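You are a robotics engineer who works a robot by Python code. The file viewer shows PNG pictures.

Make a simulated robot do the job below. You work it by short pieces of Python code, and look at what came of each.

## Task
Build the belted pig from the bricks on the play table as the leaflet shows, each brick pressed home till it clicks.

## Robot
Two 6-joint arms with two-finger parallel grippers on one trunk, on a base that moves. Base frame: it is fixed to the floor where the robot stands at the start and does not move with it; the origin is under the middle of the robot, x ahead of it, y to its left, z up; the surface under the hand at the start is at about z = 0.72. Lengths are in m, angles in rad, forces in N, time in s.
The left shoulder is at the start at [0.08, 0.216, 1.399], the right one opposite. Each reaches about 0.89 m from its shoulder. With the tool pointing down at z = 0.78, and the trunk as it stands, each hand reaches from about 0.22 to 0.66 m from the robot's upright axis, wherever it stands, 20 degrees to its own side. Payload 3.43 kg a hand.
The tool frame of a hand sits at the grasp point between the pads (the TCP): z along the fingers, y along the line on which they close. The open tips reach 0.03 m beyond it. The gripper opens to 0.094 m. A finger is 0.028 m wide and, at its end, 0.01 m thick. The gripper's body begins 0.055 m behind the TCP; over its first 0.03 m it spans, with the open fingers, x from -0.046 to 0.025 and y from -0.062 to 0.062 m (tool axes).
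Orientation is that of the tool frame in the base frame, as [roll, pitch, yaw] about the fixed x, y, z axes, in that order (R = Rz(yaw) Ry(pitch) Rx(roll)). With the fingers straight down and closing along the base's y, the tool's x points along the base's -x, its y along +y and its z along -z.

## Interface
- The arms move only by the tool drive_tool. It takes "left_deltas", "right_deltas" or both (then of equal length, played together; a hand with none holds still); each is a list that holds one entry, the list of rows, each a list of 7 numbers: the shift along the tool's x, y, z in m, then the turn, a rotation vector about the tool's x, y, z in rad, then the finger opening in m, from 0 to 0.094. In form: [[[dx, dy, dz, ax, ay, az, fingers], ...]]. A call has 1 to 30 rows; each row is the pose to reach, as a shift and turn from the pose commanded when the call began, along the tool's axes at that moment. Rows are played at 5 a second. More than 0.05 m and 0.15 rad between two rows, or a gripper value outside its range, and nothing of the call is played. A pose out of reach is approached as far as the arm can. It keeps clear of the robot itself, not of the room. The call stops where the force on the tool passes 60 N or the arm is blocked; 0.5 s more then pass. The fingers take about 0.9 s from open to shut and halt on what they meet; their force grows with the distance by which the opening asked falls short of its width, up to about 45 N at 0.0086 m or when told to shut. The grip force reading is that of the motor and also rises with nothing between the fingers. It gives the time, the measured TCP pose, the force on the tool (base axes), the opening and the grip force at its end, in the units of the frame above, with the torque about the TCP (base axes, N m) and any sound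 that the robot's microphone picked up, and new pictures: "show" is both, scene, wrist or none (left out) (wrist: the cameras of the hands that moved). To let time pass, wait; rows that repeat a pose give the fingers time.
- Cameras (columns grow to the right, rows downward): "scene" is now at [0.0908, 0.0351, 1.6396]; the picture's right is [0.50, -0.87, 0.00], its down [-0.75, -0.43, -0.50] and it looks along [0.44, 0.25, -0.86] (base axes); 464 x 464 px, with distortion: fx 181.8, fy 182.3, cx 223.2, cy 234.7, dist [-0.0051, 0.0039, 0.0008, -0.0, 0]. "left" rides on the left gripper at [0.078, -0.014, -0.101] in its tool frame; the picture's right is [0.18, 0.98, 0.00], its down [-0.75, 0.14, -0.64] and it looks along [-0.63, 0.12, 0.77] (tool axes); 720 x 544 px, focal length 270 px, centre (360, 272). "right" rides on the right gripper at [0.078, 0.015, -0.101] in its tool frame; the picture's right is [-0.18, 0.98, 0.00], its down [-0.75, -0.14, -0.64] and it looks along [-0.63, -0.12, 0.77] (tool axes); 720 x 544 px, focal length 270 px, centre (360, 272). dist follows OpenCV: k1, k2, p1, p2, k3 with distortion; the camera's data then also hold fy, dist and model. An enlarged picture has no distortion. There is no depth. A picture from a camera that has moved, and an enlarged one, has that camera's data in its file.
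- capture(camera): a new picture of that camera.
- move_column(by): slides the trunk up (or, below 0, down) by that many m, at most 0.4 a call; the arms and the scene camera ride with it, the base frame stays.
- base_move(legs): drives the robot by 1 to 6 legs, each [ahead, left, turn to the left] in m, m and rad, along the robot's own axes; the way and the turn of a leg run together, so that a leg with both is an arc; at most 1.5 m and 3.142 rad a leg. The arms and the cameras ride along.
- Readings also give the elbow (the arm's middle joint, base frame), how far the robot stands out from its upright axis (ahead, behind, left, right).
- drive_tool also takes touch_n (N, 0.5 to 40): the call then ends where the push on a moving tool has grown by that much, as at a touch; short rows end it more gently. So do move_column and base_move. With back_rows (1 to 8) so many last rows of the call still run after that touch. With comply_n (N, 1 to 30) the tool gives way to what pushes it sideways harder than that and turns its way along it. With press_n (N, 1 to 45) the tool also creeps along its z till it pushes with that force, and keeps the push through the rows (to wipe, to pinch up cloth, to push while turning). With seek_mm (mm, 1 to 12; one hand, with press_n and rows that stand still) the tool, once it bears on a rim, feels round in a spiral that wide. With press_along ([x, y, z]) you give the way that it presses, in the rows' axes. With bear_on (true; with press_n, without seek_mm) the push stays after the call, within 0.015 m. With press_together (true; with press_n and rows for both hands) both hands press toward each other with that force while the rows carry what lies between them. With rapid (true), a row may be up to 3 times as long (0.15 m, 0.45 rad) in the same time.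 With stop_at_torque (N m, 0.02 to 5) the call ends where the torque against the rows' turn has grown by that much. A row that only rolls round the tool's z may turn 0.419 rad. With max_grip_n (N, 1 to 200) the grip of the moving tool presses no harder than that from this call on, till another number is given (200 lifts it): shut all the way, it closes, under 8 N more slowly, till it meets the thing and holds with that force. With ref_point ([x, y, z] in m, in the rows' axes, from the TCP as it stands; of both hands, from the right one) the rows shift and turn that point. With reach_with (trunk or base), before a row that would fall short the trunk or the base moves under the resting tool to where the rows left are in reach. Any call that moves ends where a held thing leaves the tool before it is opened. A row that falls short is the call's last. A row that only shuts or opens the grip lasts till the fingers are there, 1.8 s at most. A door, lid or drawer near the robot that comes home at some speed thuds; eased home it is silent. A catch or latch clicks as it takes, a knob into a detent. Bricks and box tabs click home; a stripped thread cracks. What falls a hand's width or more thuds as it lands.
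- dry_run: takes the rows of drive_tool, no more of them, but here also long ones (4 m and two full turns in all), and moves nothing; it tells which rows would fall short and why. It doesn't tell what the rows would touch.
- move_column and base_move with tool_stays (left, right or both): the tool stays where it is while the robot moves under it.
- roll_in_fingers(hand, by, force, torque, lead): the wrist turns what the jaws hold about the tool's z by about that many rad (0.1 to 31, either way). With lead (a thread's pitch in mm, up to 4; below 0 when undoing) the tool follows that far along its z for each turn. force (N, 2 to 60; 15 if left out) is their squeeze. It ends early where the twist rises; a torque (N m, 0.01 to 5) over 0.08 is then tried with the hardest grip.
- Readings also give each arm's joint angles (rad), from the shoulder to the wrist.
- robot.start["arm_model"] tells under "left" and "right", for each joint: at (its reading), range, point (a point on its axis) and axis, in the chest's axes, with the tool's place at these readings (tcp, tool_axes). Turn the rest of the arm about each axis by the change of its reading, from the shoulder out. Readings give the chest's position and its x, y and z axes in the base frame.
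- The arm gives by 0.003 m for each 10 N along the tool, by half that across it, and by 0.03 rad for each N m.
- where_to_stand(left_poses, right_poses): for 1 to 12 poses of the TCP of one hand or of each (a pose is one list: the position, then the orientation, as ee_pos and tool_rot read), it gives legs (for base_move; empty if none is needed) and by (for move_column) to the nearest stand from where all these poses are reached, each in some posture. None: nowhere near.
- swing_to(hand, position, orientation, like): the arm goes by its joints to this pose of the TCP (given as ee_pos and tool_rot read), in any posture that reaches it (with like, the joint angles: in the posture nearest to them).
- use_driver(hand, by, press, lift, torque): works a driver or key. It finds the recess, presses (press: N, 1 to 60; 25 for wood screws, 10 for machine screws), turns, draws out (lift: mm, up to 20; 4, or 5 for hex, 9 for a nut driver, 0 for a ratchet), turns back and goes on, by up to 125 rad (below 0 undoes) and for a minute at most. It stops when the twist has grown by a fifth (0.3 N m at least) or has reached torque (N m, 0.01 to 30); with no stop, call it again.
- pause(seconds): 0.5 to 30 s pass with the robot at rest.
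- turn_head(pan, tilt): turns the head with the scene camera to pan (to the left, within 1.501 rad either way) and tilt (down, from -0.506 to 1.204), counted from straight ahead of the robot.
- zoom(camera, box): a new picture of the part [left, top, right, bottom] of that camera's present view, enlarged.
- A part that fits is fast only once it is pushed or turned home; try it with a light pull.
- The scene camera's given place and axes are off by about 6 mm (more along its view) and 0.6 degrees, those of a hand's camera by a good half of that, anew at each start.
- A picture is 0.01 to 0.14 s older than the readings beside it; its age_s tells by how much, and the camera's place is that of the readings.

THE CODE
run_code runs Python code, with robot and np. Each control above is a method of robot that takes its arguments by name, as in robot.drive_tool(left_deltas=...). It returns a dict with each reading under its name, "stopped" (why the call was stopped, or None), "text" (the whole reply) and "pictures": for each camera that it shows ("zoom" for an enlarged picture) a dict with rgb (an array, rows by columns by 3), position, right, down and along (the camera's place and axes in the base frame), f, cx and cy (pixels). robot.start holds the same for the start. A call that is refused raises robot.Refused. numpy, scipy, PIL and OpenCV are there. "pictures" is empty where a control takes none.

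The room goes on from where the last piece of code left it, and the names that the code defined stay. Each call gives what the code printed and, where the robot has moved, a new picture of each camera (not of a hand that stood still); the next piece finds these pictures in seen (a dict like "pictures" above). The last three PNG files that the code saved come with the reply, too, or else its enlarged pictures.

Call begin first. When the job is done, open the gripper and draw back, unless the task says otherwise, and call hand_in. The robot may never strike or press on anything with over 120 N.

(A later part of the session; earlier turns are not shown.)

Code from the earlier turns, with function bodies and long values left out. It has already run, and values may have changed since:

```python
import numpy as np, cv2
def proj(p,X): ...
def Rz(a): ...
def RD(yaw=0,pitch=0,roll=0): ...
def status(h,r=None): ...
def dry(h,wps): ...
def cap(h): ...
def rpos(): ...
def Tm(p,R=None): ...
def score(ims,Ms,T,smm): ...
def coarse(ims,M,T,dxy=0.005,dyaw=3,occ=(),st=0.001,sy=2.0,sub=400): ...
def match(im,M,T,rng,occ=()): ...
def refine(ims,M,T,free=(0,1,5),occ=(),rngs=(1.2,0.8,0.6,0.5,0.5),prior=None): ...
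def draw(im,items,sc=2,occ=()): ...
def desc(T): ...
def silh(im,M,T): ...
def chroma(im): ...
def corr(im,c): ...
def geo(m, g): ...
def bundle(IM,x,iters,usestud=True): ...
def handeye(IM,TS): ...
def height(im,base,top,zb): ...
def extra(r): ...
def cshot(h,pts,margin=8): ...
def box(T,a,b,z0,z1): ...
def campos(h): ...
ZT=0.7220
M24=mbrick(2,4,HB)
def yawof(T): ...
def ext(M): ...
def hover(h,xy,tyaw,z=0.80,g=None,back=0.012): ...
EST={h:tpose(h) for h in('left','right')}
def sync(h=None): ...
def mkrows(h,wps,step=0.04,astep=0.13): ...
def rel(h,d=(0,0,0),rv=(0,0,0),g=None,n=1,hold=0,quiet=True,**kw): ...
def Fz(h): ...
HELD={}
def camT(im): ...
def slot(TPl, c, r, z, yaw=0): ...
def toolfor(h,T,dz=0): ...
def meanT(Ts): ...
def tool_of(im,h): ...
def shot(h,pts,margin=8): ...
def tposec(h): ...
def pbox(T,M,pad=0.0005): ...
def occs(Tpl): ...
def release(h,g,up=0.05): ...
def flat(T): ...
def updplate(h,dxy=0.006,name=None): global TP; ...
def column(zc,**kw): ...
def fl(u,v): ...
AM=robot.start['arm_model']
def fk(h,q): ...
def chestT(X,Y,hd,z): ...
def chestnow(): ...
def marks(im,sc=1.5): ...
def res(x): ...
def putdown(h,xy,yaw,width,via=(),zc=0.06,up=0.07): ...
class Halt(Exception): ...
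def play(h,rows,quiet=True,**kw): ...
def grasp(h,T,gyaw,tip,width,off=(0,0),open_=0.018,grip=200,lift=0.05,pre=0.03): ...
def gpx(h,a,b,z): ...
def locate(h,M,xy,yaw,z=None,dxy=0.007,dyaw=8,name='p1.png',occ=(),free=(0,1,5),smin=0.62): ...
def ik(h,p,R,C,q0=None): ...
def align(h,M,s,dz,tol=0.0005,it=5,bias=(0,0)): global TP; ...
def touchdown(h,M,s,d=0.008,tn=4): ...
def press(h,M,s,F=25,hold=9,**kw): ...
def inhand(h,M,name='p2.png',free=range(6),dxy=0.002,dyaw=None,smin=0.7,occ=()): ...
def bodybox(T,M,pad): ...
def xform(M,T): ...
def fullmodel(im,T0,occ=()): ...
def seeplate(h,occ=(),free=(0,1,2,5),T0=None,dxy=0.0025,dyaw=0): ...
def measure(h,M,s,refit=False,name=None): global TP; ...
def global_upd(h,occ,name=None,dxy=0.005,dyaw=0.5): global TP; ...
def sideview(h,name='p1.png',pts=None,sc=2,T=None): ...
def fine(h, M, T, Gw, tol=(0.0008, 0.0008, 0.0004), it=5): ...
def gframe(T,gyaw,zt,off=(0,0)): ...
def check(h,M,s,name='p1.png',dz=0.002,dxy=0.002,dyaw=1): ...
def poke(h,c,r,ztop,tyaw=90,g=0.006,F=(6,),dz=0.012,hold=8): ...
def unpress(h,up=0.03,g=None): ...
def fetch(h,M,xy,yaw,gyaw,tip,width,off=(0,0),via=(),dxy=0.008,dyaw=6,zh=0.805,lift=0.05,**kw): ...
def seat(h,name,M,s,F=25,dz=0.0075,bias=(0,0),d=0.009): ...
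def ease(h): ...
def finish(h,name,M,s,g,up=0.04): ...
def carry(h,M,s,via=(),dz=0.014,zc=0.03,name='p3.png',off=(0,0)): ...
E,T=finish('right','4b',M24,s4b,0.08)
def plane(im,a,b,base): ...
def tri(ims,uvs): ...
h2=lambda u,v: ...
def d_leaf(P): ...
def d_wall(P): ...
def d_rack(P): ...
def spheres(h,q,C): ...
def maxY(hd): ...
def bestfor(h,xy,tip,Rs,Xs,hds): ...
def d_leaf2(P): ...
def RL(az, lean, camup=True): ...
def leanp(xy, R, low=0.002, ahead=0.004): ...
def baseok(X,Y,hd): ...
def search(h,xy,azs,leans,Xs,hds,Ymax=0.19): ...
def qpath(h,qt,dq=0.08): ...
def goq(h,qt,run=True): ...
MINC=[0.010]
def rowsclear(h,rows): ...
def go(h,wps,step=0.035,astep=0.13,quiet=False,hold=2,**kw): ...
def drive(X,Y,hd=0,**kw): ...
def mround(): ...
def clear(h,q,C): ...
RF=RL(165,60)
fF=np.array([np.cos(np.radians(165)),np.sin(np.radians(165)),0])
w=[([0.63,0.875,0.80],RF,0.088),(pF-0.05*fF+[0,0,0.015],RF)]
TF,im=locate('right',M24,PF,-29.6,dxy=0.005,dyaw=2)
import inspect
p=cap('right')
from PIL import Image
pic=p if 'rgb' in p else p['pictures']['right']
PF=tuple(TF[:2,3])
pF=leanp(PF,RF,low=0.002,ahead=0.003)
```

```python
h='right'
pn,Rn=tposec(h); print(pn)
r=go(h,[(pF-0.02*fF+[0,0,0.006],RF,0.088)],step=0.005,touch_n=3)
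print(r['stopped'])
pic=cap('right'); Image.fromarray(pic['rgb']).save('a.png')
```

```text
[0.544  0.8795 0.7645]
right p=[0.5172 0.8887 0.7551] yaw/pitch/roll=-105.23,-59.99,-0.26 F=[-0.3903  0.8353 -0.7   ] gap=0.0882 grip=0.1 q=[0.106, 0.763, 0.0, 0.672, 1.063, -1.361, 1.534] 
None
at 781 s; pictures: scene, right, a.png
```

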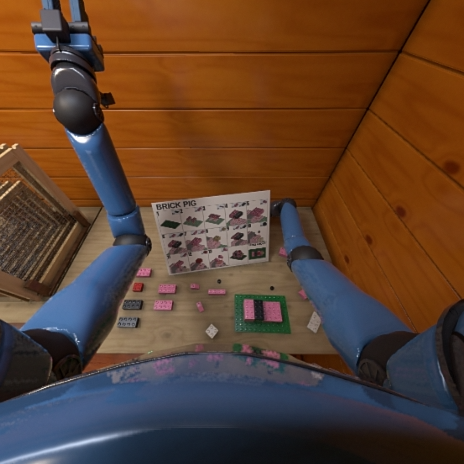

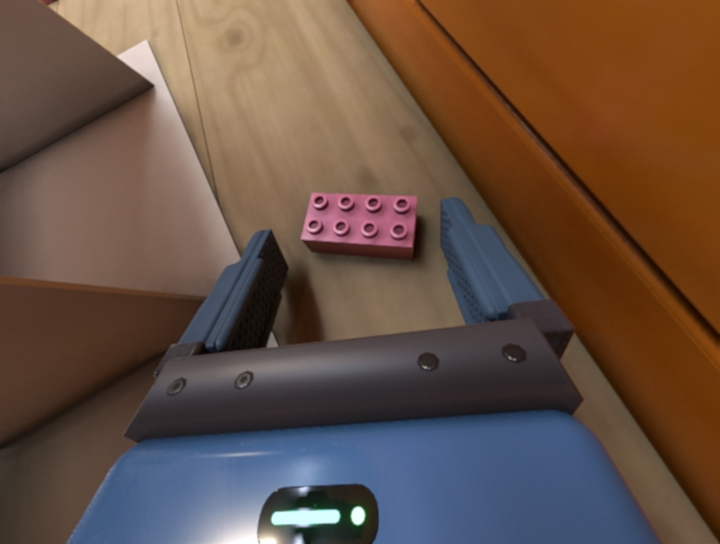

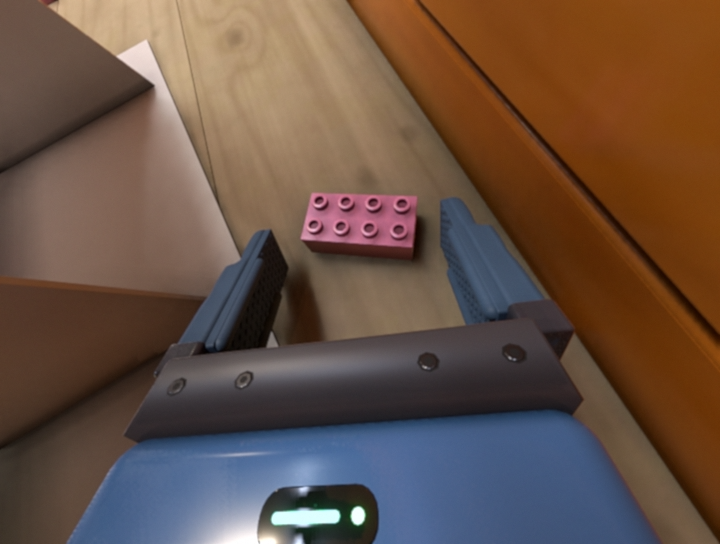

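```python
T,im=locate(h,M24,TF[:2,3],-29,dxy=0.004,dyaw=3)
TF=T.copy()
pF=leanp(tuple(TF[:2,3]),RF,low=0.002,ahead=0.005); print(pF, tposec(h)[0])
r=go(h,[(pF+[0,0,0.003],RF,0.088)],step=0.003,touch_n=3)
print(r['stopped'])
if not r['stopped']:
    r=go(h,[(pF,RF,0.088)],step=0.001,touch_n=3); print(r['stopped'])
print(tposec(h)[0]); print(np.linalg.inv(Tm(*tposec(h)))@TF)
```

```text
Traceback (most recent call last):
  File "code115", line 1, in <module>
    T,im=locate(h,M24,TF[:2,3],-29,dxy=0.004,dyaw=3)
         ~~~~~~^^^^^^^^^^^^^^^^^^^^^^^^^^^^^^^^^^^^^
  File "code49", line 8, in locate
    T,s=coarse([im],M,T,dxy=dxy,dyaw=dyaw,occ=occ,st=0.001,sy=2.0 if max(a,b)<0.04 else 1.0,sub=200)
        ~~~~~~^^^^^^^^^^^^^^^^^^^^^^^^^^^^^^^^^^^^^^^^^^^^^^^^^^^^^^^^^^^^^^^^^^^^^^^^^^^^^^^^^^^^^^
  File "code23", line 87, in coarse
    U=mv(T,[x,y,0,0,0,a]);s=score(ims,Ms,U,0.4)
                            ~~~~~^^^^^^^^^^^^^^
  File "code23", line 77, in score
    uv,nn=pn(im,M,T);g=gmag(im,uv,nn,im['sg'][smm]);s+=np.tanh(g/8).sum();n+=len(g)
          ~~^^^^^^^^
TypeError: 'numpy.ndarray' object is not callable
at 781 s; pictures: 1116_zoom.png
```

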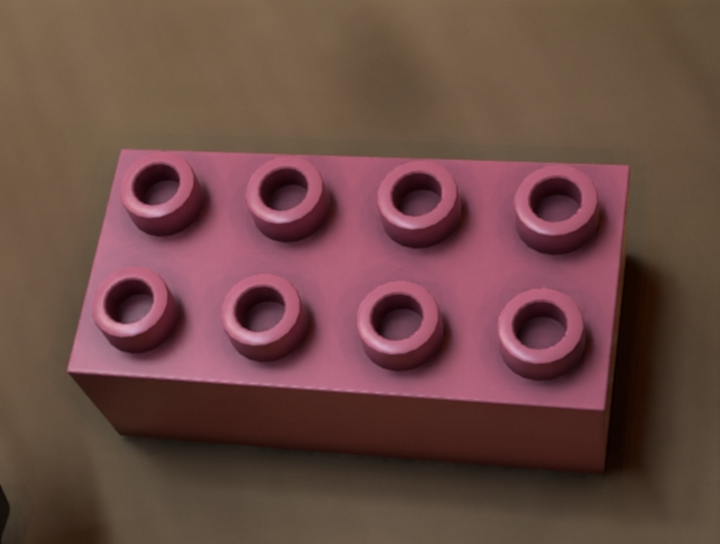

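```python
import linecache
src={k:''.join(linecache.getlines(k)) for k in ['code%d'%i for i in range(1,116)]}
def pn(im,M,T):
    P=M[:,:3]@T[:3,:3].T+T[:3,3];D=M[:,3:6]@T[:3,:3].T
    uv=proj(im,P);t=proj(im,P+1e-4*D)-uv;t/=np.linalg.norm(t,axis=1)[:,None]+1e-12
    return uv,np.c_[-t[:,1],t[:,0]]
import types
FUNCS={k:v for k,v in globals().items() if isinstance(v,types.FunctionType)}
print(sorted(FUNCS))
T,im=locate(h,M24,TF[:2,3],-29,dxy=0.004,dyaw=3)
TF=T.copy()
pF=leanp(tuple(TF[:2,3]),RF,low=0.002,ahead=0.005); print(pF, tposec(h)[0])
r=go(h,[(pF+[0,0,0.003],RF,0.088)],step=0.003,touch_n=3)
print(r['stopped'])
if not r['stopped']:
    r=go(h,[(pF,RF,0.088)],step=0.001,touch_n=3); print(r['stopped'])
print(tposec(h)[0]); print(np.linalg.inv(Tm(*tposec(h)))@TF)
```

```text
['Fz', 'LP', 'RD', 'RL', 'Rz', 'Tm', '_dl', '_drive', '_extra', '_locate', '_play', '_sph', 'align', 'baseok', 'bestfor', 'bodybox', 'box', 'bp', 'bpose', 'bundle', 'camT', 'campos', 'cap', 'carry', 'check', 'chestT', 'chestnow', 'chroma', 'clear', 'coarse', 'column', 'corr', 'cshot', 'd_leaf', 'd_leaf2', 'd_rack', 'd_wall', 'desc', 'draw', 'drive', 'dry', 'ease', 'ext', 'extra', 'f', 'fetch', 'fine', 'fingerboxes', 'finish', 'fk', 'fl', 'flat', 'fullmodel', 'gaussian_filter', 'geo', 'gframe', 'global_upd', 'gmag', 'go', 'goq', 'gpx', 'grasp', 'grid', 'h2', 'handeye', 'height', 'hitbox', 'hover', 'ik', 'inhand', 'leanp', 'least_squares', 'locate', 'map_coordinates', 'marks', 'match', 'maxY', 'mbrick', 'meanT', 'measure', 'mkrows', 'mround', 'mv', 'occs', 'ortho', 'panel', 'pbox', 'plane', 'play', 'pn', 'poke', 'pose', 'prep', 'press', 'prism', 'proj', 'putdown', 'pxmm', 'qpath', 'ray', 'refine', 'rel', 'release', 'res', 'ring', 'rowsclear', 'rpos', 'save', 'score', 'search', 'seat', 'seeplate', 'seg',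 'settle', 'shot', 'sideview', 'silh', 'slot', 'spheres', 'status', 'still', 'sync', 'tcam', 'tool_of', 'toolfor', 'touchdown', 'tpose', 'tposec', 'tri', 'unpress', 'upd', 'updplate', 'visible', 'warp', 'xform', 'yawof', 'zoom']
located mm [483.02 898.42 720.29] rpy [  0.     0.   -29.13] score 0.90/0.94 n 402 rms 0.087
[0.4975 0.8945 0.7494] [0.5181 0.8876 0.7543]
right p=[0.4968 0.894  0.7521] yaw/pitch/roll=-105.34,-59.99,-0.26 F=[-0.8841  0.3292  0.6   ] gap=0.0882 grip=0.2 q=[0.072, 0.794, 0.0, 0.604, 1.072, -1.312, 1.52] 
None
right p=[0.4979 0.8942 0.7485] yaw/pitch/roll=-105.23,-59.99,-0.15 F=[-0.8414  0.1097  0.1   ] gap=0.0882 grip=0.0 q=[0.072, 0.805, 0.0, 0.571, 1.077, -1.304, 1.499] 
None
[0.4986 0.8955 0.7492]
[[-0.4839 -0.1221  0.8666 -0.0157]
 [-0.2456  0.9694 -0.0006 -0.0012]
 [-0.8399 -0.2131 -0.4991  0.0273]
 [ 0.      0.      0.      1.    ]]
at 784 s; pictures: scene, right, p1.png
```

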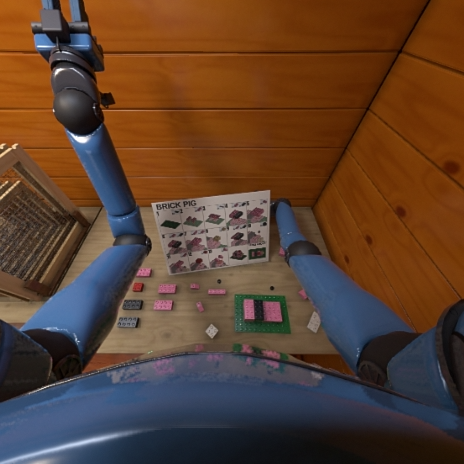

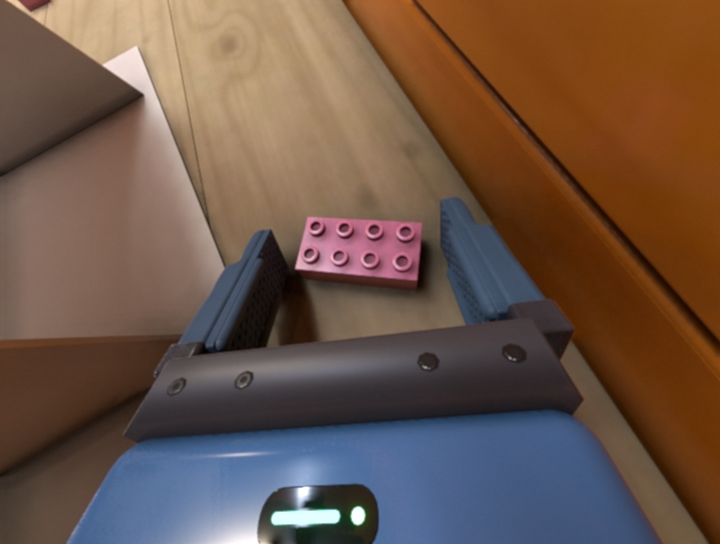

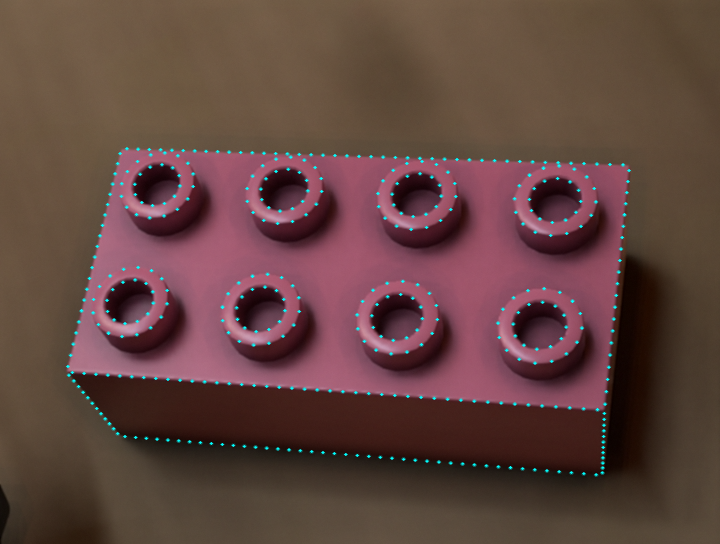

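```python
r=rel(h,0.004*fF+[0,0,0.0],n=3,hold=2,touch_n=3,quiet=False); print(r['stopped'])
r=rel(h,g=0.0,hold=4,max_grip_n=35,quiet=False)
print(status(h))
```

```text
right p=[0.4955 0.8946 0.7471] yaw/pitch/roll=-105.23,-59.99,-0.15 F=[ 0.5     0.0061 -0.5   ] gap=0.0882 grip=0.2 q=[0.066, 0.81, 0.0, 0.56, 1.079, -1.295, 1.496] 
None
right p=[0.4942 0.8955 0.7481] yaw/pitch/roll=-104.66,-60.16,0.32 F=[ 1.2134 -1.0852  0.9   ] gap=0.0682 grip=28.9 q=[0.065, 0.805, 0.0, 0.571, 1.079, -1.295, 1.496] 
right p=[0.4942 0.8955 0.7481] yaw/pitch/roll=-104.66,-60.16,0.32 F=[ 1.2134 -1.0852  0.9   ] gap=0.0682 grip=28.9 q=[0.065, 0.805, 0.0, 0.571, 1.079, -1.295, 1.496]
at 788 s; pictures: scene, right
```

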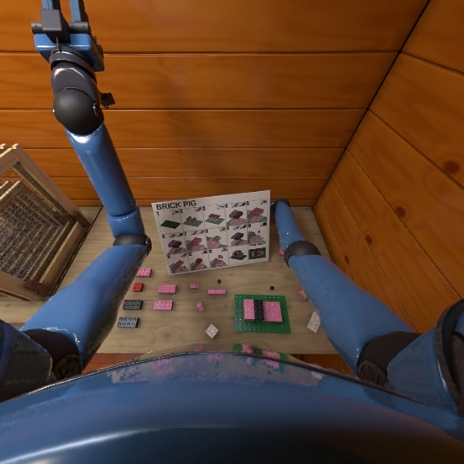

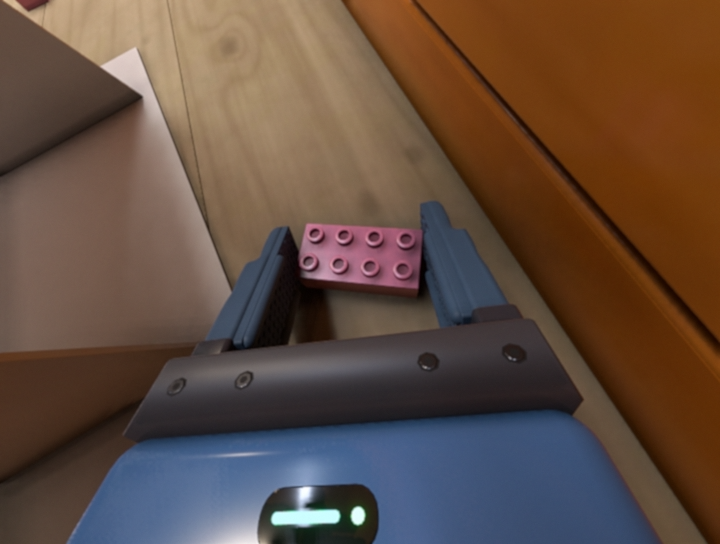

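```python
HELD[h]=np.linalg.inv(Tm(*tposec(h)))@TF
r=rel(h,(0,0,0.007),n=4,hold=2,touch_n=4,quiet=False)
T,im=inhand(h,M24,dxy=0.003)
p0=EST[h][0].copy()
r=go(h,[(p0-0.05*fF+[0,0,0.003],RF)],step=0.005,touch_n=4); print(r['stopped'])
```

```text
right p=[0.4935 0.8944 0.7565] yaw/pitch/roll=-104.66,-60.16,0.32 F=[-0.9634  0.2682 -1.4   ] gap=0.0682 grip=29.8 q=[0.065, 0.784, 0.0, 0.637, 1.068, -1.316, 1.539] 
in hand mm [482.79 896.51 729.29] rpy [  0.22  -0.23 -28.74] | in tool [-18.04   0.04  23.88] yaw -153.46 score 0.92/0.94 n 398 rms 0.089
right p=[0.5412 0.8799 0.7583] yaw/pitch/roll=-104.66,-60.16,0.32 F=[ 0.3232 -0.256  -0.1   ] gap=0.0682 grip=29.3 q=[0.148, 0.73, 0.0, 0.745, 1.056, -1.415, 1.545] 
None
at 792 s; pictures: scene, right, p2.png
```

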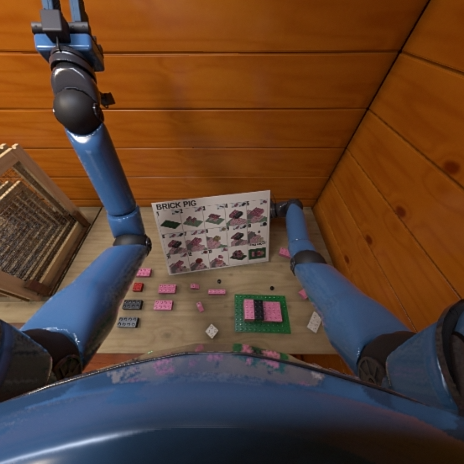

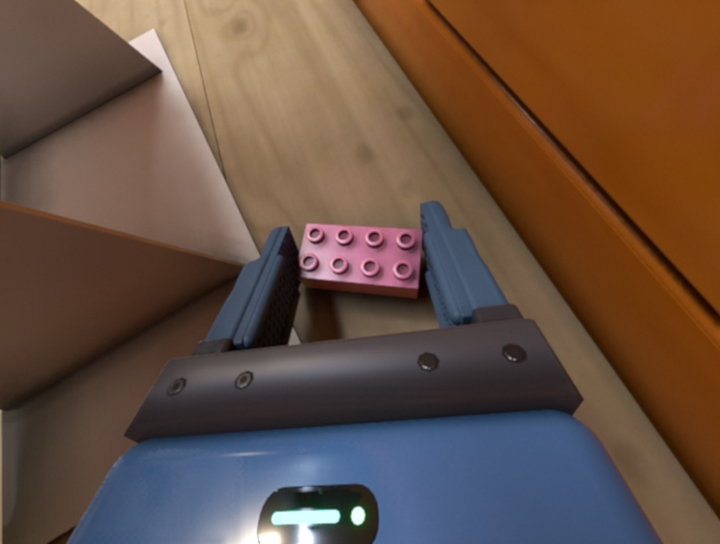

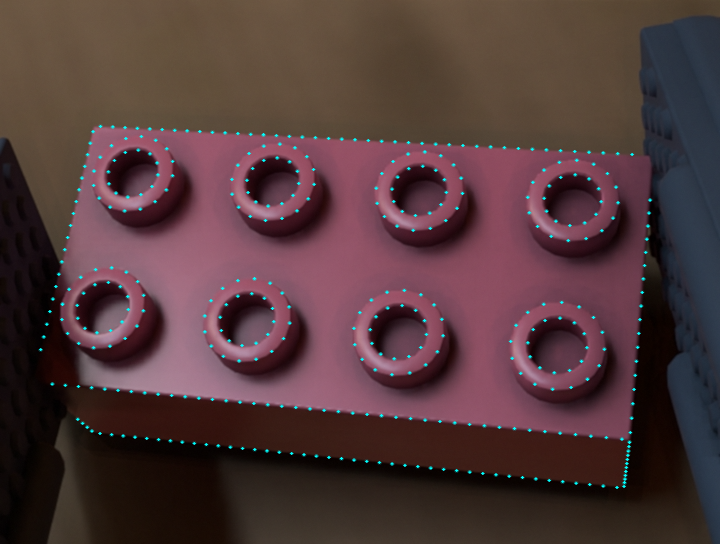

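```python
print(MINC)
def wp(xy,az,z=0.012):
    T=Tm([xy[0],xy[1],ZT+z],Rz(-28.74+az-165)); return toolfor(h,T)
print(wp((0.53,0.882),165), EST[h])
for path in [[((0.57,0.875),160),((0.62,0.87),145),((0.66,0.86),128),((0.70,0.85),110)],[((0.58,0.875),160),((0.63,0.87),140),((0.67,0.86),120),((0.70,0.85),100)]]:
    W=[wp(*a) for a in path]
    for k in range(1,5):
        rows,g=mkrows(h,W[:k],0.02,0.08); print(k,len(rows),rowsclear(h,rows))
```

```text
[0.01]
(array([0.5415, 0.8789, 0.7615]), array([[-0.4772,  0.2569, -0.8404],
       [ 0.1264,  0.9664,  0.2237],
       [ 0.8696,  0.0005, -0.4937]])) (array([0.542 , 0.8816, 0.7586]), array([[-0.4826,  0.2585, -0.8368],
       [ 0.1285,  0.966 ,  0.2243],
       [ 0.8664,  0.0007, -0.4994]]))
1 3 (array([0.0592, 0.0546, 0.7798, 0.0267]), array([0.0566, 0.0483, 0.7654, 0.0261]))
2 7 (array([0.0592, 0.0546, 0.7798, 0.0267]), array([0.0566, 0.0483, 0.7654, 0.0261]))
3 11 (array([0.0592, 0.0546, 0.7798, 0.0267]), array([0.0566, 0.0483, 0.7654, 0.0261]))
4 15 (array([0.0592, 0.0546, 0.7798, 0.0267]), array([0.0566, 0.0483, 0.7654, 0.0261]))
1 3 (array([0.0609, 0.0547, 0.7831, 0.0267]), array([0.0566, 0.0483, 0.7654, 0.0261]))
2 8 (array([0.0609, 0.0547, 0.7831, 0.0267]), array([0.0566, 0.0483, 0.7654, 0.0261]))
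3 13 (array([0.0609, 0.0547, 0.7831, 0.0267]), array([0.0566, 0.0483, 0.7654, 0.0261]))
4 18 (array([0.0609, 0.0547, 0.7831, 0.0267]), array([0.0566, 0.0483, 0.7654, 0.0261]))
at 792 s; pictures: none, as the robot has not moved
```

```python
W=[wp(*a) for a in [((0.57,0.875),160),((0.62,0.87),145),((0.66,0.86),128),((0.70,0.85),110)]]
print(dry(h,W))
r=go(h,W,step=0.012,astep=0.06)
T,im=inhand(h,M24,dxy=0.003)
```

```text
every row is in reach
right p=[0.7041 0.8391 0.7626] yaw/pitch/roll=-159.60,-60.39,0.44 F=[-0.3232  0.256  -0.4   ] gap=0.0681 grip=29.2 q=[0.319, 0.222, 0.0, 1.576, 0.698, -0.974, 2.335] 
in hand mm [701.07 850.56 735.26] rpy [  0.05   0.13 -83.79] | in tool [-18.05  -0.    23.87] yaw -153.60 score 0.94/0.94 n 398 rms 0.077
at 797 s; pictures: scene, right, p2.png
```

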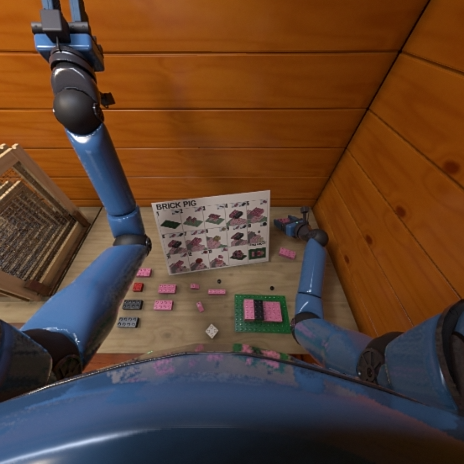

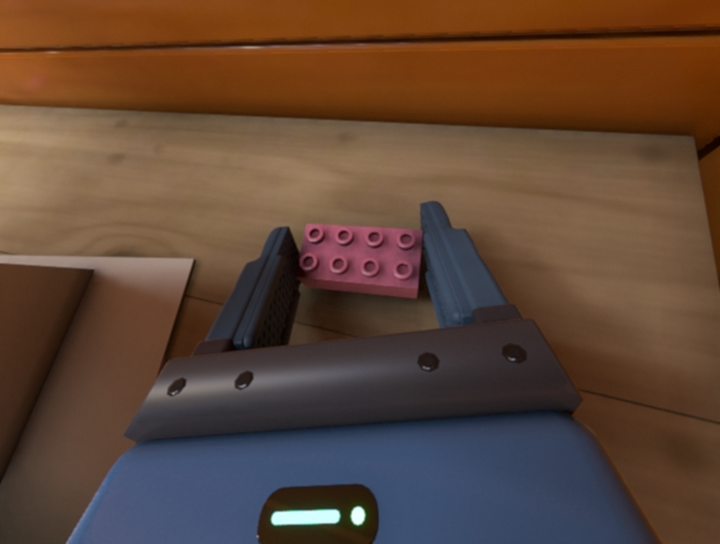

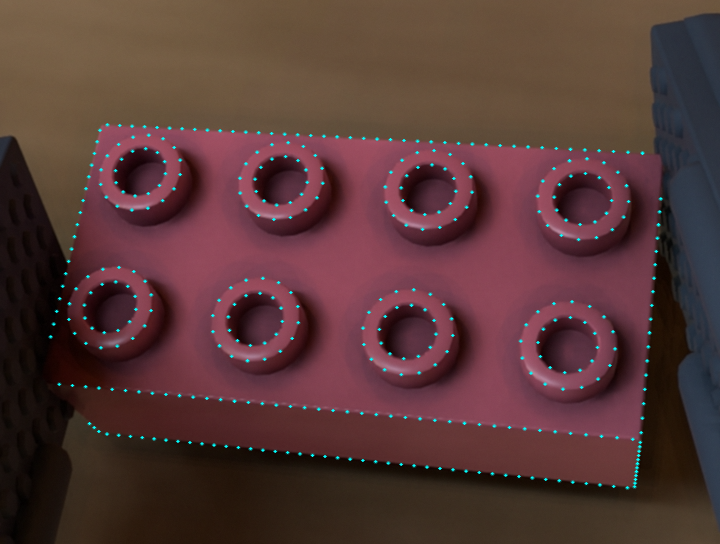

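```python
rel(h,(0,0,-0.008),n=4,hold=2,touch_n=3,quiet=False)
r=rel(h,(0,0,-0.009),n=12,touch_n=2.5,quiet=False); print(r['stopped'])
T,im=inhand(h,M24,dxy=0.001,name=None)
assert T[2,3]<ZT+0.002
rel(h,g=0.088,hold=3,quiet=False)
rel(h,(0,0,0.01),n=2); rel(h,(0,0,0.05),n=3,hold=1,quiet=False)
TF=T.copy()
```

```text
right p=[0.702  0.8398 0.755 ] yaw/pitch/roll=-159.60,-60.39,0.44 F=[-0.0366 -0.2805  0.5   ] gap=0.0681 grip=29.0 q=[0.318, 0.218, 0.0, 1.553, 0.709, -0.955, 2.316] 
right p=[0.7052 0.8387 0.7481] yaw/pitch/roll=-159.37,-60.56,0.66 F=[-0.1952  1.2377  1.6   ] gap=0.0681 grip=29.1 q=[0.321, 0.216, 0.0, 1.538, 0.717, -0.942, 2.299] stopped in row 9 (right hand): the force on the tool changed by as much as was asked; the commanded pose now lies on the row's line, as far along as the tool got
stopped in row 9 (right hand): the force on the tool changed by as much as was asked; the commanded pose now lies on the row's line, as far along as the tool got
in hand mm [701.22 849.72 721.85] rpy [  0.1    0.13 -83.57] | in tool [-18.05   0.    23.86] yaw -153.63 score 0.92/0.93 n 391 rms 0.077
right p=[0.7068 0.8401 0.748 ] yaw/pitch/roll=-159.37,-60.56,0.66 F=[-0.122   0.1585  0.5   ] gap=0.0879 grip=0.0 q=[0.323, 0.218, 0.0, 1.536, 0.719, -0.942, 2.297] 
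right p=[0.7039 0.8398 0.8086] yaw/pitch/roll=-159.26,-60.56,0.66 F=[ 0.1647 -0.378  -0.5   ] gap=0.0879 grip=0.0 q=[0.318, 0.244, 0.0, 1.691, 0.644, -1.082, 2.436]
at 804 s; pictures: scene, right, 1145_zoom.png
```

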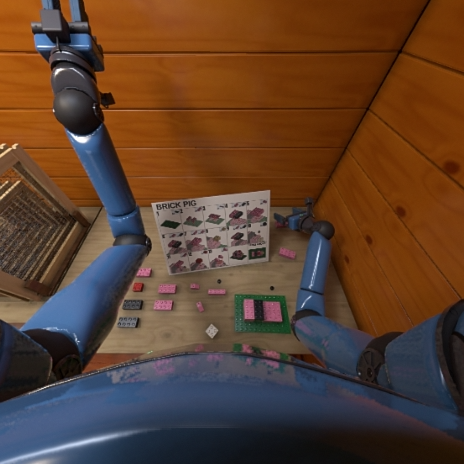

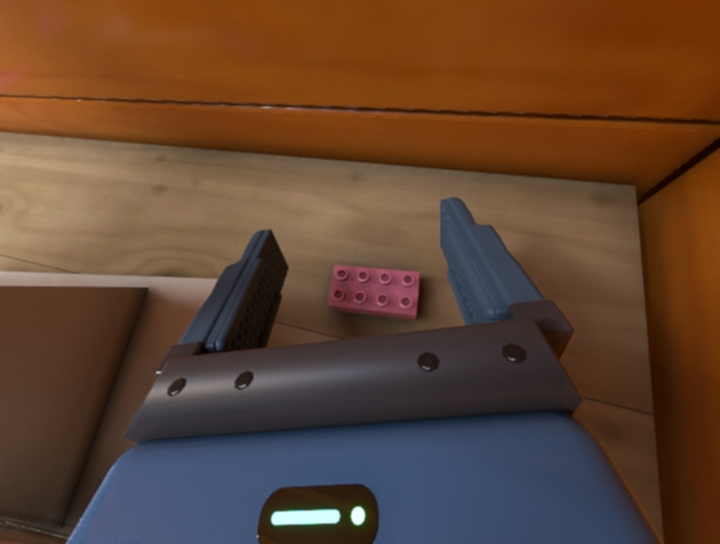

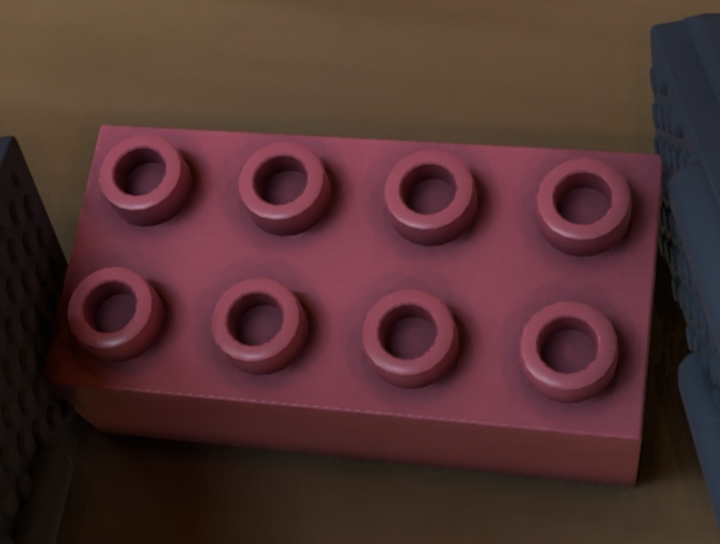

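```python
x,y,a=rpos()
qd=np.array([0.3,0.9,0,0.9,0,1.2,1.5])
print(AM['right']['range'])
for zc in (1.20,1.24,1.28,1.32,1.36):
    C=chestT(x,y,a,zc); out=[]
    for P_,R_ in [((0.70,0.85,0.757),RD(96)),((0.69,0.85,0.805),RD(96)),((0.72,0.76,0.83),RD(96)),((0.72,0.76,0.83),RD(200)),((0.69,0.68,0.757),RD(68)),((0.69,0.68,0.805),RD(68)),((0.70,0.84,0.83),RL(110,60))]:
        best=min([ik(h,np.array(P_),R_,C,q0) for q0 in (None,[0.3,0.9,0,0.9,0,-1.2,1.5],[0.3,0.9,0,0.9,0,-1.2,-1.5])],key=lambda t:t[1]); out.append('%.3f'%best[1])
    print(zc,out)
```

```text
[[-1.8675, 1.8675], [-1.15192, 2.16421], [0.0, 0.0], [0.03491, 2.56563], [-2.86234, 2.86234], [-2.00713, 2.00713], [-3.00197, 3.00197]]
1.2 ['0.000', '0.000', '0.021', '0.021', '0.003', '0.030', '0.000']
1.24 ['0.000', '0.000', '0.000', '0.000', '0.000', '0.008', '0.000']
1.28 ['0.000', '0.000', '0.000', '0.000', '0.000', '0.000', '0.000']
1.32 ['0.007', '0.000', '0.000', '0.000', '0.000', '0.000', '0.000']
1.36 ['0.024', '0.003', '0.000', '0.000', '0.000', '0.000', '0.000']
at 804 s; pictures: none, as the robot has not moved
```

```python
go(h,[((0.72,0.80,0.83),RL(110,60),0.06)],quiet=True)
column(1.28,tool_stays='right')
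W=[((0.73,0.76,0.83),RL(105,35),0.06),((0.73,0.76,0.83),RD(180),0.06)]
rows,g=mkrows(h,W,0.03,0.1); print(rowsclear(h,rows), dry(h,W))
W2=W+[((0.73,0.76,0.83),RD(140)),((0.72,0.78,0.82),RD(96))]
rows,g=mkrows(h,W2,0.03,0.13); print(len(rows),rowsclear(h,rows), dry(h,W2))
print(status(h))
```

```text
chest 1.2797 
(array([0.0743, 0.0858, 0.854 , 0.1043]), array([0.0816, 0.0817, 0.8578, 0.0983])) every row is in reach
22 (array([ 0.0743, -0.0313,  0.854 ,  0.0114]), array([0.0816, 0.0817, 0.8578, 0.0983])) right hand would fall short: row 5, 6, 7, 8 (row 5: joint 6 at its end (1 is at the shoulder); short by 0.001 m and 0.297 rad; another posture of the arm reaches the last pose; with reach_with the robot looks for a place from which the rows are in reach)
right p=[0.7204 0.8005 0.8306] yaw/pitch/roll=-159.77,-59.87,0.09 F=[ 0.5121  0.6463 -0.1   ] gap=0.0593 grip=0.1 q=[0.386, 0.127, 0.0, 1.587, 0.773, -0.965, 2.215]
at 808 s; pictures: scene, right, left
```

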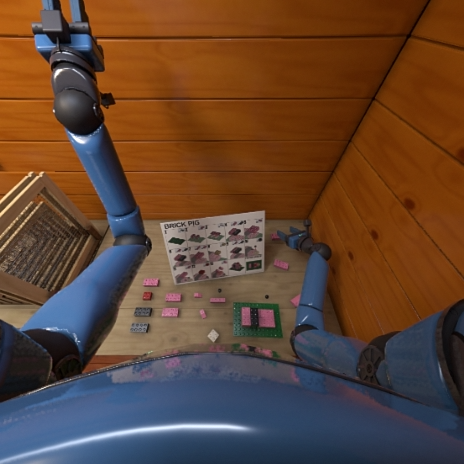

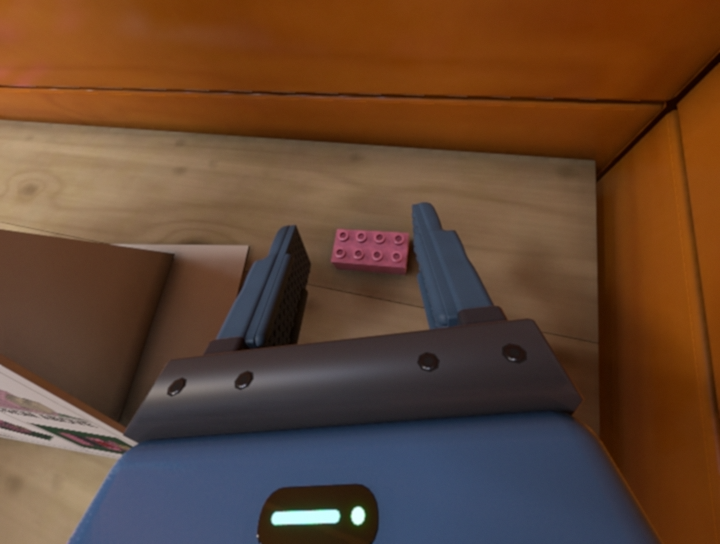

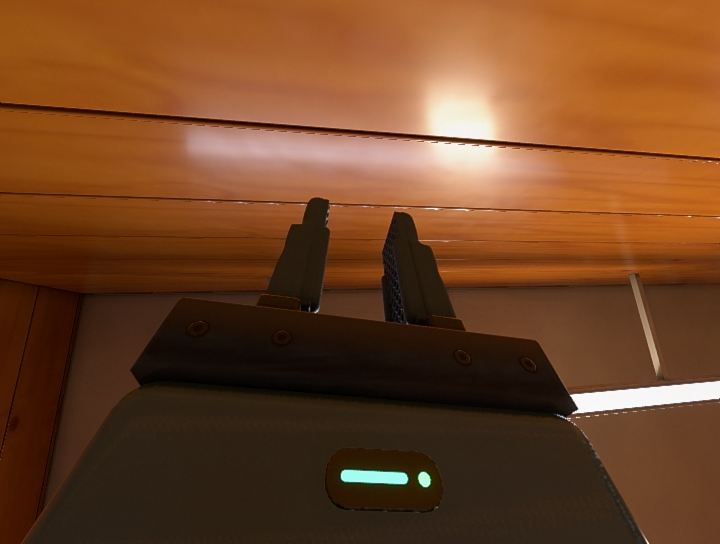

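```python
W=[((0.745,0.77,0.83),RL(120,35),0.06),((0.76,0.75,0.83),RD(-130),0.06),((0.76,0.75,0.83),RD(-90))]
rows,g=mkrows(h,W,0.03,0.12); print(len(rows),rowsclear(h,rows), dry(h,W))
W2=[((0.755,0.76,0.83),RD(-30)),((0.74,0.78,0.83),RD(30)),((0.71,0.82,0.82),RD(96))]
rows,g=mkrows(h,W+W2,0.03,0.13); print(len(rows),rowsclear(h,rows), dry(h,W+W2))
```

```text
16 (array([0.0658, 0.058 , 0.8587, 0.1056]), array([0.0816, 0.0817, 0.8578, 0.0983])) every row is in reach
43 (array([0.0644, 0.058 , 0.8509, 0.1056]), array([0.0816, 0.0817, 0.8578, 0.0983])) right hand would fall short: row 12, 13, 14, 15 (row 12: joint 6 at its end (1 is at the shoulder); short by 0.005 m and 2.443 rad; another posture of the arm reaches the last pose; with reach_with the robot looks for a place from which the rows are in reach)
at 808 s; pictures: scene
```

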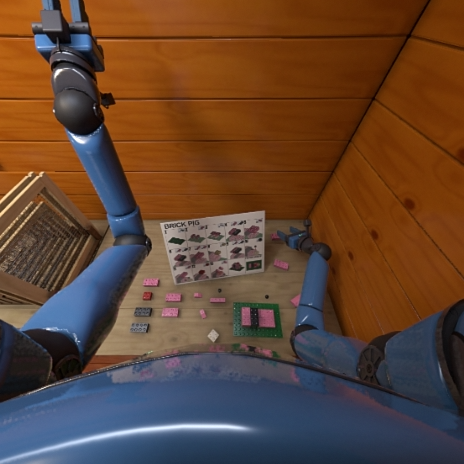

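```python
go(h,W,step=0.03,astep=0.12)
print(dry(h,W2[:2]))
go(h,W2[:2],step=0.03,astep=0.12)
print(dry(h,W2[2:]))
go(h,W2[2:],step=0.03,astep=0.12)
```

```text
right p=[0.7588 0.75   0.8315] yaw/pitch/roll=-90.16,0.00,-0.21 F=[ 0.5975  0.2074 -0.8   ] gap=0.0593 grip=0.0 q=[0.262, 0.461, 0.0, 1.428, 0.0, -1.894, 1.323] 
every row is in reach
right p=[0.7407 0.7792 0.8309] yaw/pitch/roll=30.11,0.11,0.09 F=[-0.0121 -0.6402  0.2   ] gap=0.0593 grip=0.1 q=[0.215, 0.531, 0.0, 1.311, 0.003, -1.841, -0.728] 
every row is in reach
right p=[0.7093 0.8192 0.8199] yaw/pitch/roll=96.18,0.11,-0.09 F=[ 0.8476 -0.6096 -0.1   ] gap=0.0593 grip=0.0 q=[0.148, 0.641, 0.0, 1.086, 0.003, -1.728, -1.815]
at 819 s; pictures: scene, right
```

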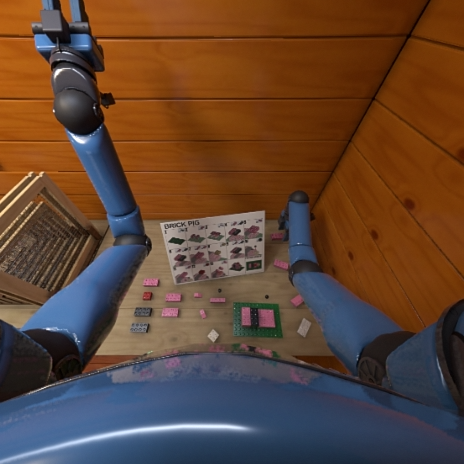

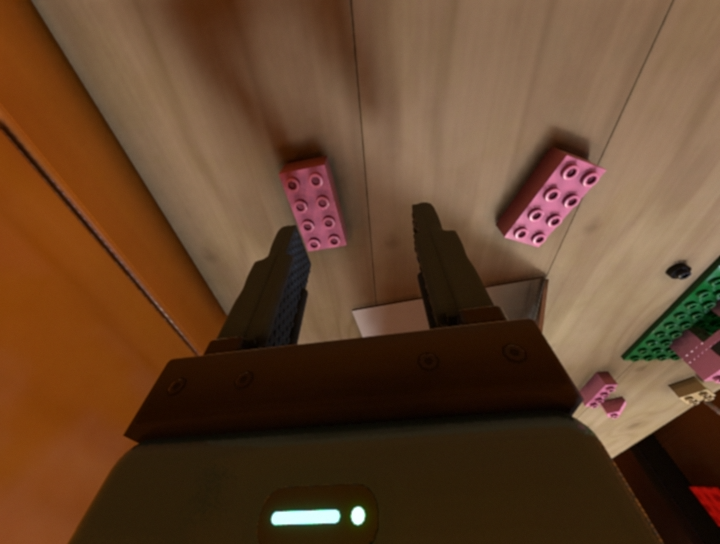

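```python
go(h,[((0.72,0.80,0.82),RD(50),0.09)],quiet=True)
T=fetch(h,M24,TF[:2,3],-83.6,90,0.005,0.064,dxy=0.006,dyaw=3)
```

```text
located mm [699.81 850.03 721.88] rpy [  0.     0.   -83.56] score 0.79/0.92 n 410 rms 0.052
right p=[0.6992 0.85   0.7556] yaw/pitch/roll=6.74,-0.11,-0.09 F=[ 0.5427 -0.2133  0.4   ] gap=0.0623 grip=45.1 q=[0.122, 0.827, 0.0, 0.538, 0.0, -1.367, -0.227] 
right p=[0.6982 0.85   0.8044] yaw/pitch/roll=6.74,-0.11,-0.09 F=[0.4328 0.5854 0.6   ] gap=0.0623 grip=45.0 q=[0.12, 0.759, 0.0, 0.826, 0.0, -1.587, -0.227] 
in hand mm [698.55 850.23 772.41] rpy [ -0.1    0.09 -83.23] | in tool [-1.34  0.06 33.48] yaw -0.06 score 0.90/0.89 n 343 rms 0.100
at 829 s; pictures: scene, right, p1.png, p2.png
```

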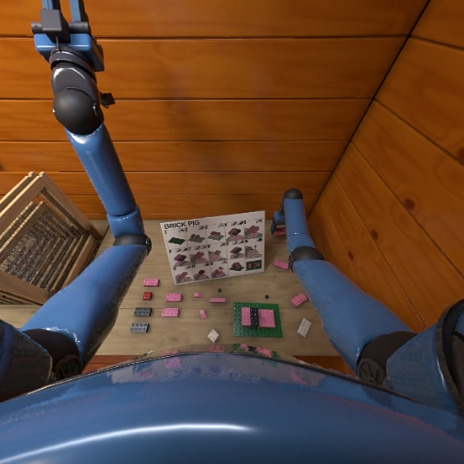

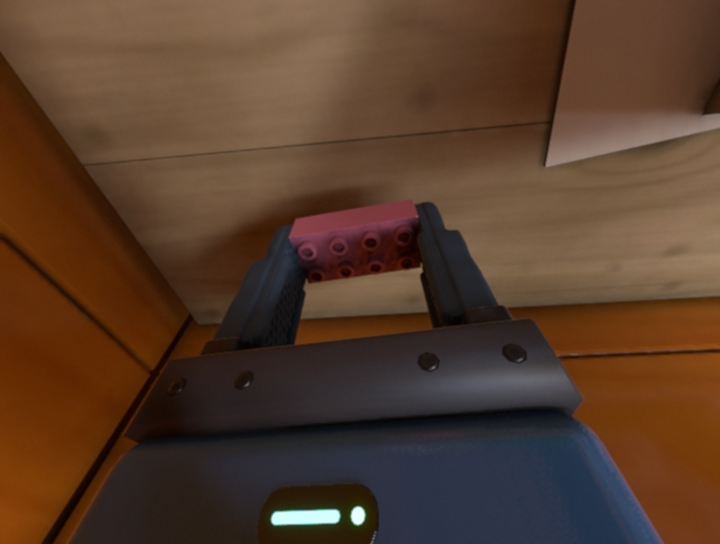

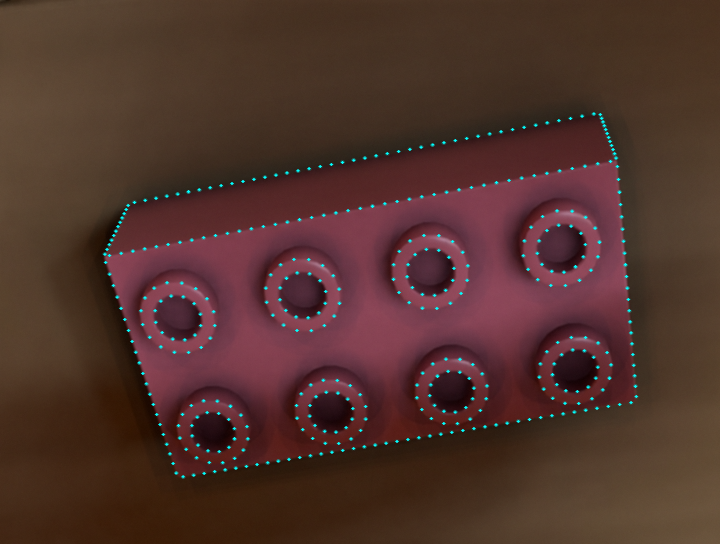

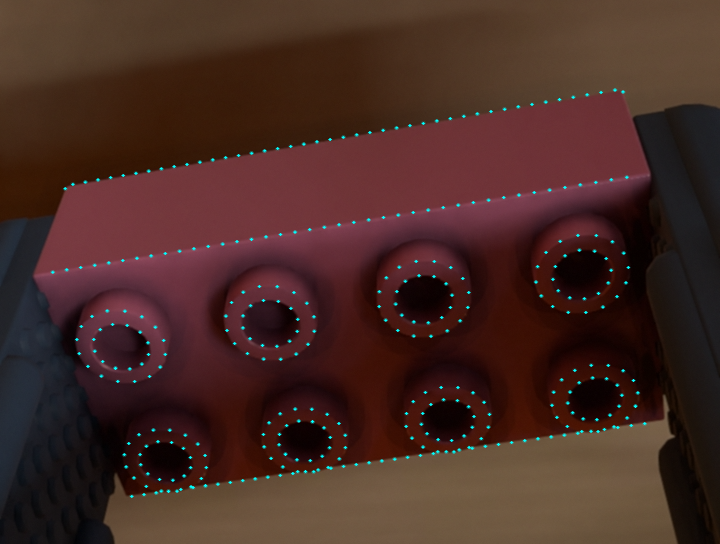

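```python
go(h,[((0.715,0.735,0.80),RD(-22))])
TD,im=locate(h,M24,(0.69,0.68),-112,dxy=0.015,dyaw=8)
```

```text
right p=[0.7153 0.7367 0.8028] yaw/pitch/roll=-22.25,-0.06,-0.15 F=[ 0.9451 -0.4084  0.4   ] gap=0.0623 grip=44.8 q=[0.182, 0.377, 0.0, 1.473, -0.002, -1.848, 0.216] 
located mm [691.98 683.14 722.24] rpy [   0.     0.  -111.5] score 0.97/0.98 n 416 rms 0.086
at 831 s; pictures: scene, right, p1.png
```

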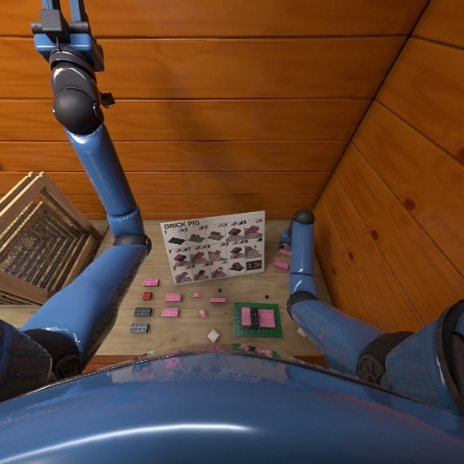

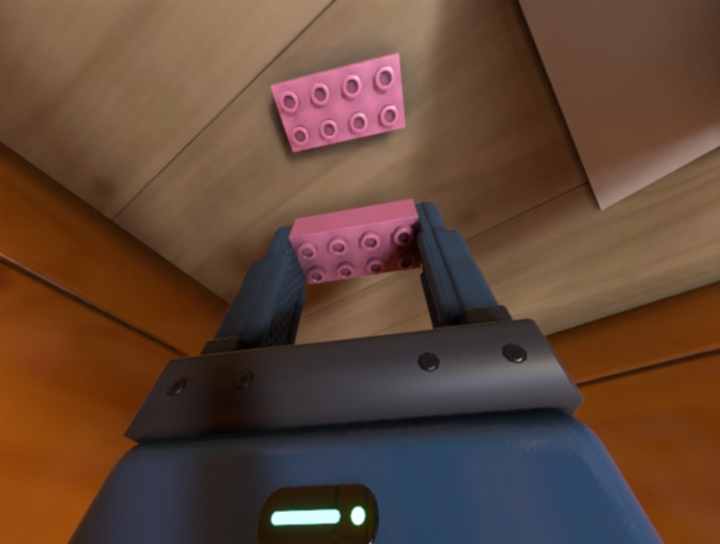

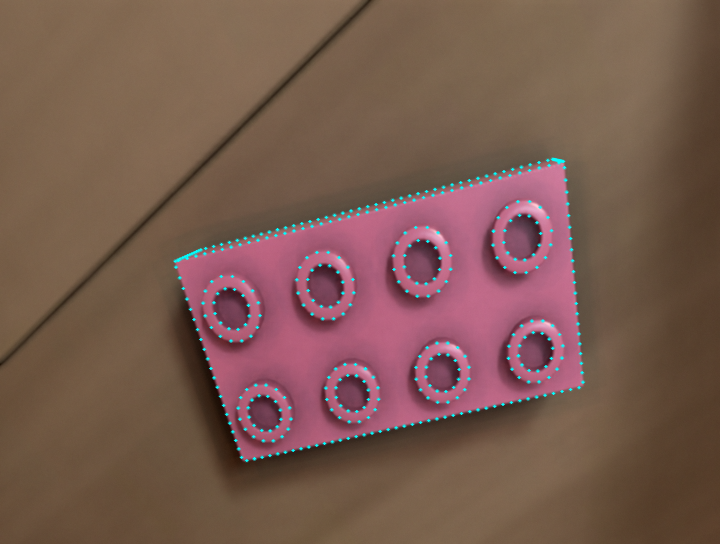

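```python
xD=TD[:3,0]
Tt=TD.copy(); Tt[:3,3]-=0.036*xD
pp,RR=toolfor(h,Tt)
go(h,[(pp+[0,0,0.03],RR)],quiet=True); go(h,[(pp+[0,0,0.003],RR)],step=0.004,touch_n=4)
TD,im=locate(h,M24,TD[:2,3],yawof(TD),dxy=0.003,dyaw=1,occ=[pbox(Tm(*tposec(h))@HELD[h],M24)])
E=np.linalg.inv(TD)@Tm(*im['tool'])@HELD[h]; print(desc(E))
d=TD[:3,:3]@np.array([-0.0305-E[0,3],-E[1,3],0])
rel(h,d,n=5,hold=2,quiet=False)
r=rel(h,(0,0,-0.007),n=10,touch_n=3,quiet=False)
rel(h,g=0.08,hold=2); rel(h,(0,0,0.002),hold=2)
TD,im=locate(h,M24,TD[:2,3],yawof(TD),dxy=0.004,dyaw=2)
TF,im=locate(h,M24,(TD[:3,3]-0.032*xD)[:2],yawof(TD),dxy=0.003,dyaw=2,name='p2.png',occ=[pbox(TD,M24)])
print(desc(np.linalg.inv(TD)@TF))
```

```text
right p=[0.7028 0.7152 0.7583] yaw/pitch/roll=-21.62,0.11,-0.21 F=[ 0.1525 -1.0182 -1.3   ] gap=0.0623 grip=45.2 q=[0.164, 0.3, 0.0, 1.445, -0.002, -1.744, 0.225] 
located mm [691.12 682.96 721.98] rpy [   0.      0.   -111.37] score 0.88/0.94 n 416 rms 0.062
mm [-35.45  -0.76   2.97] rpy [ 0.14  0.15 -0.22]
right p=[0.7021 0.7093 0.7581] yaw/pitch/roll=-21.62,0.11,-0.21 F=[-0.7866  0.5304 -0.2   ] gap=0.0623 grip=45.3 q=[0.164, 0.284, 0.0, 1.47, -0.002, -1.752, 0.225] 
right p=[0.7029 0.7104 0.7551] yaw/pitch/roll=-21.62,0.11,-0.09 F=[ 0.9145  0.4513 -0.1   ] gap=0.0623 grip=45.1 q=[0.164, 0.284, 0.0, 1.459, 0.0, -1.742, 0.225] stopped in row 7 (right hand): the force on the tool changed by as much as was asked; the commanded pose now lies on the row's line, as far along as the tool got
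located mm [690.98 680.88 723.07] rpy [   0.      0.   -111.55] score 0.91/0.88 n 412 rms 0.087
located mm [702.91 710.12 723.06] rpy [   0.      0.   -111.57] score 0.87/0.95 n 304 rms 0.069
mm [-31.58   0.36   0.  ] rpy [ 0.    0.   -0.02]
at 839 s; pictures: scene, right, p1.png, p2.png
```

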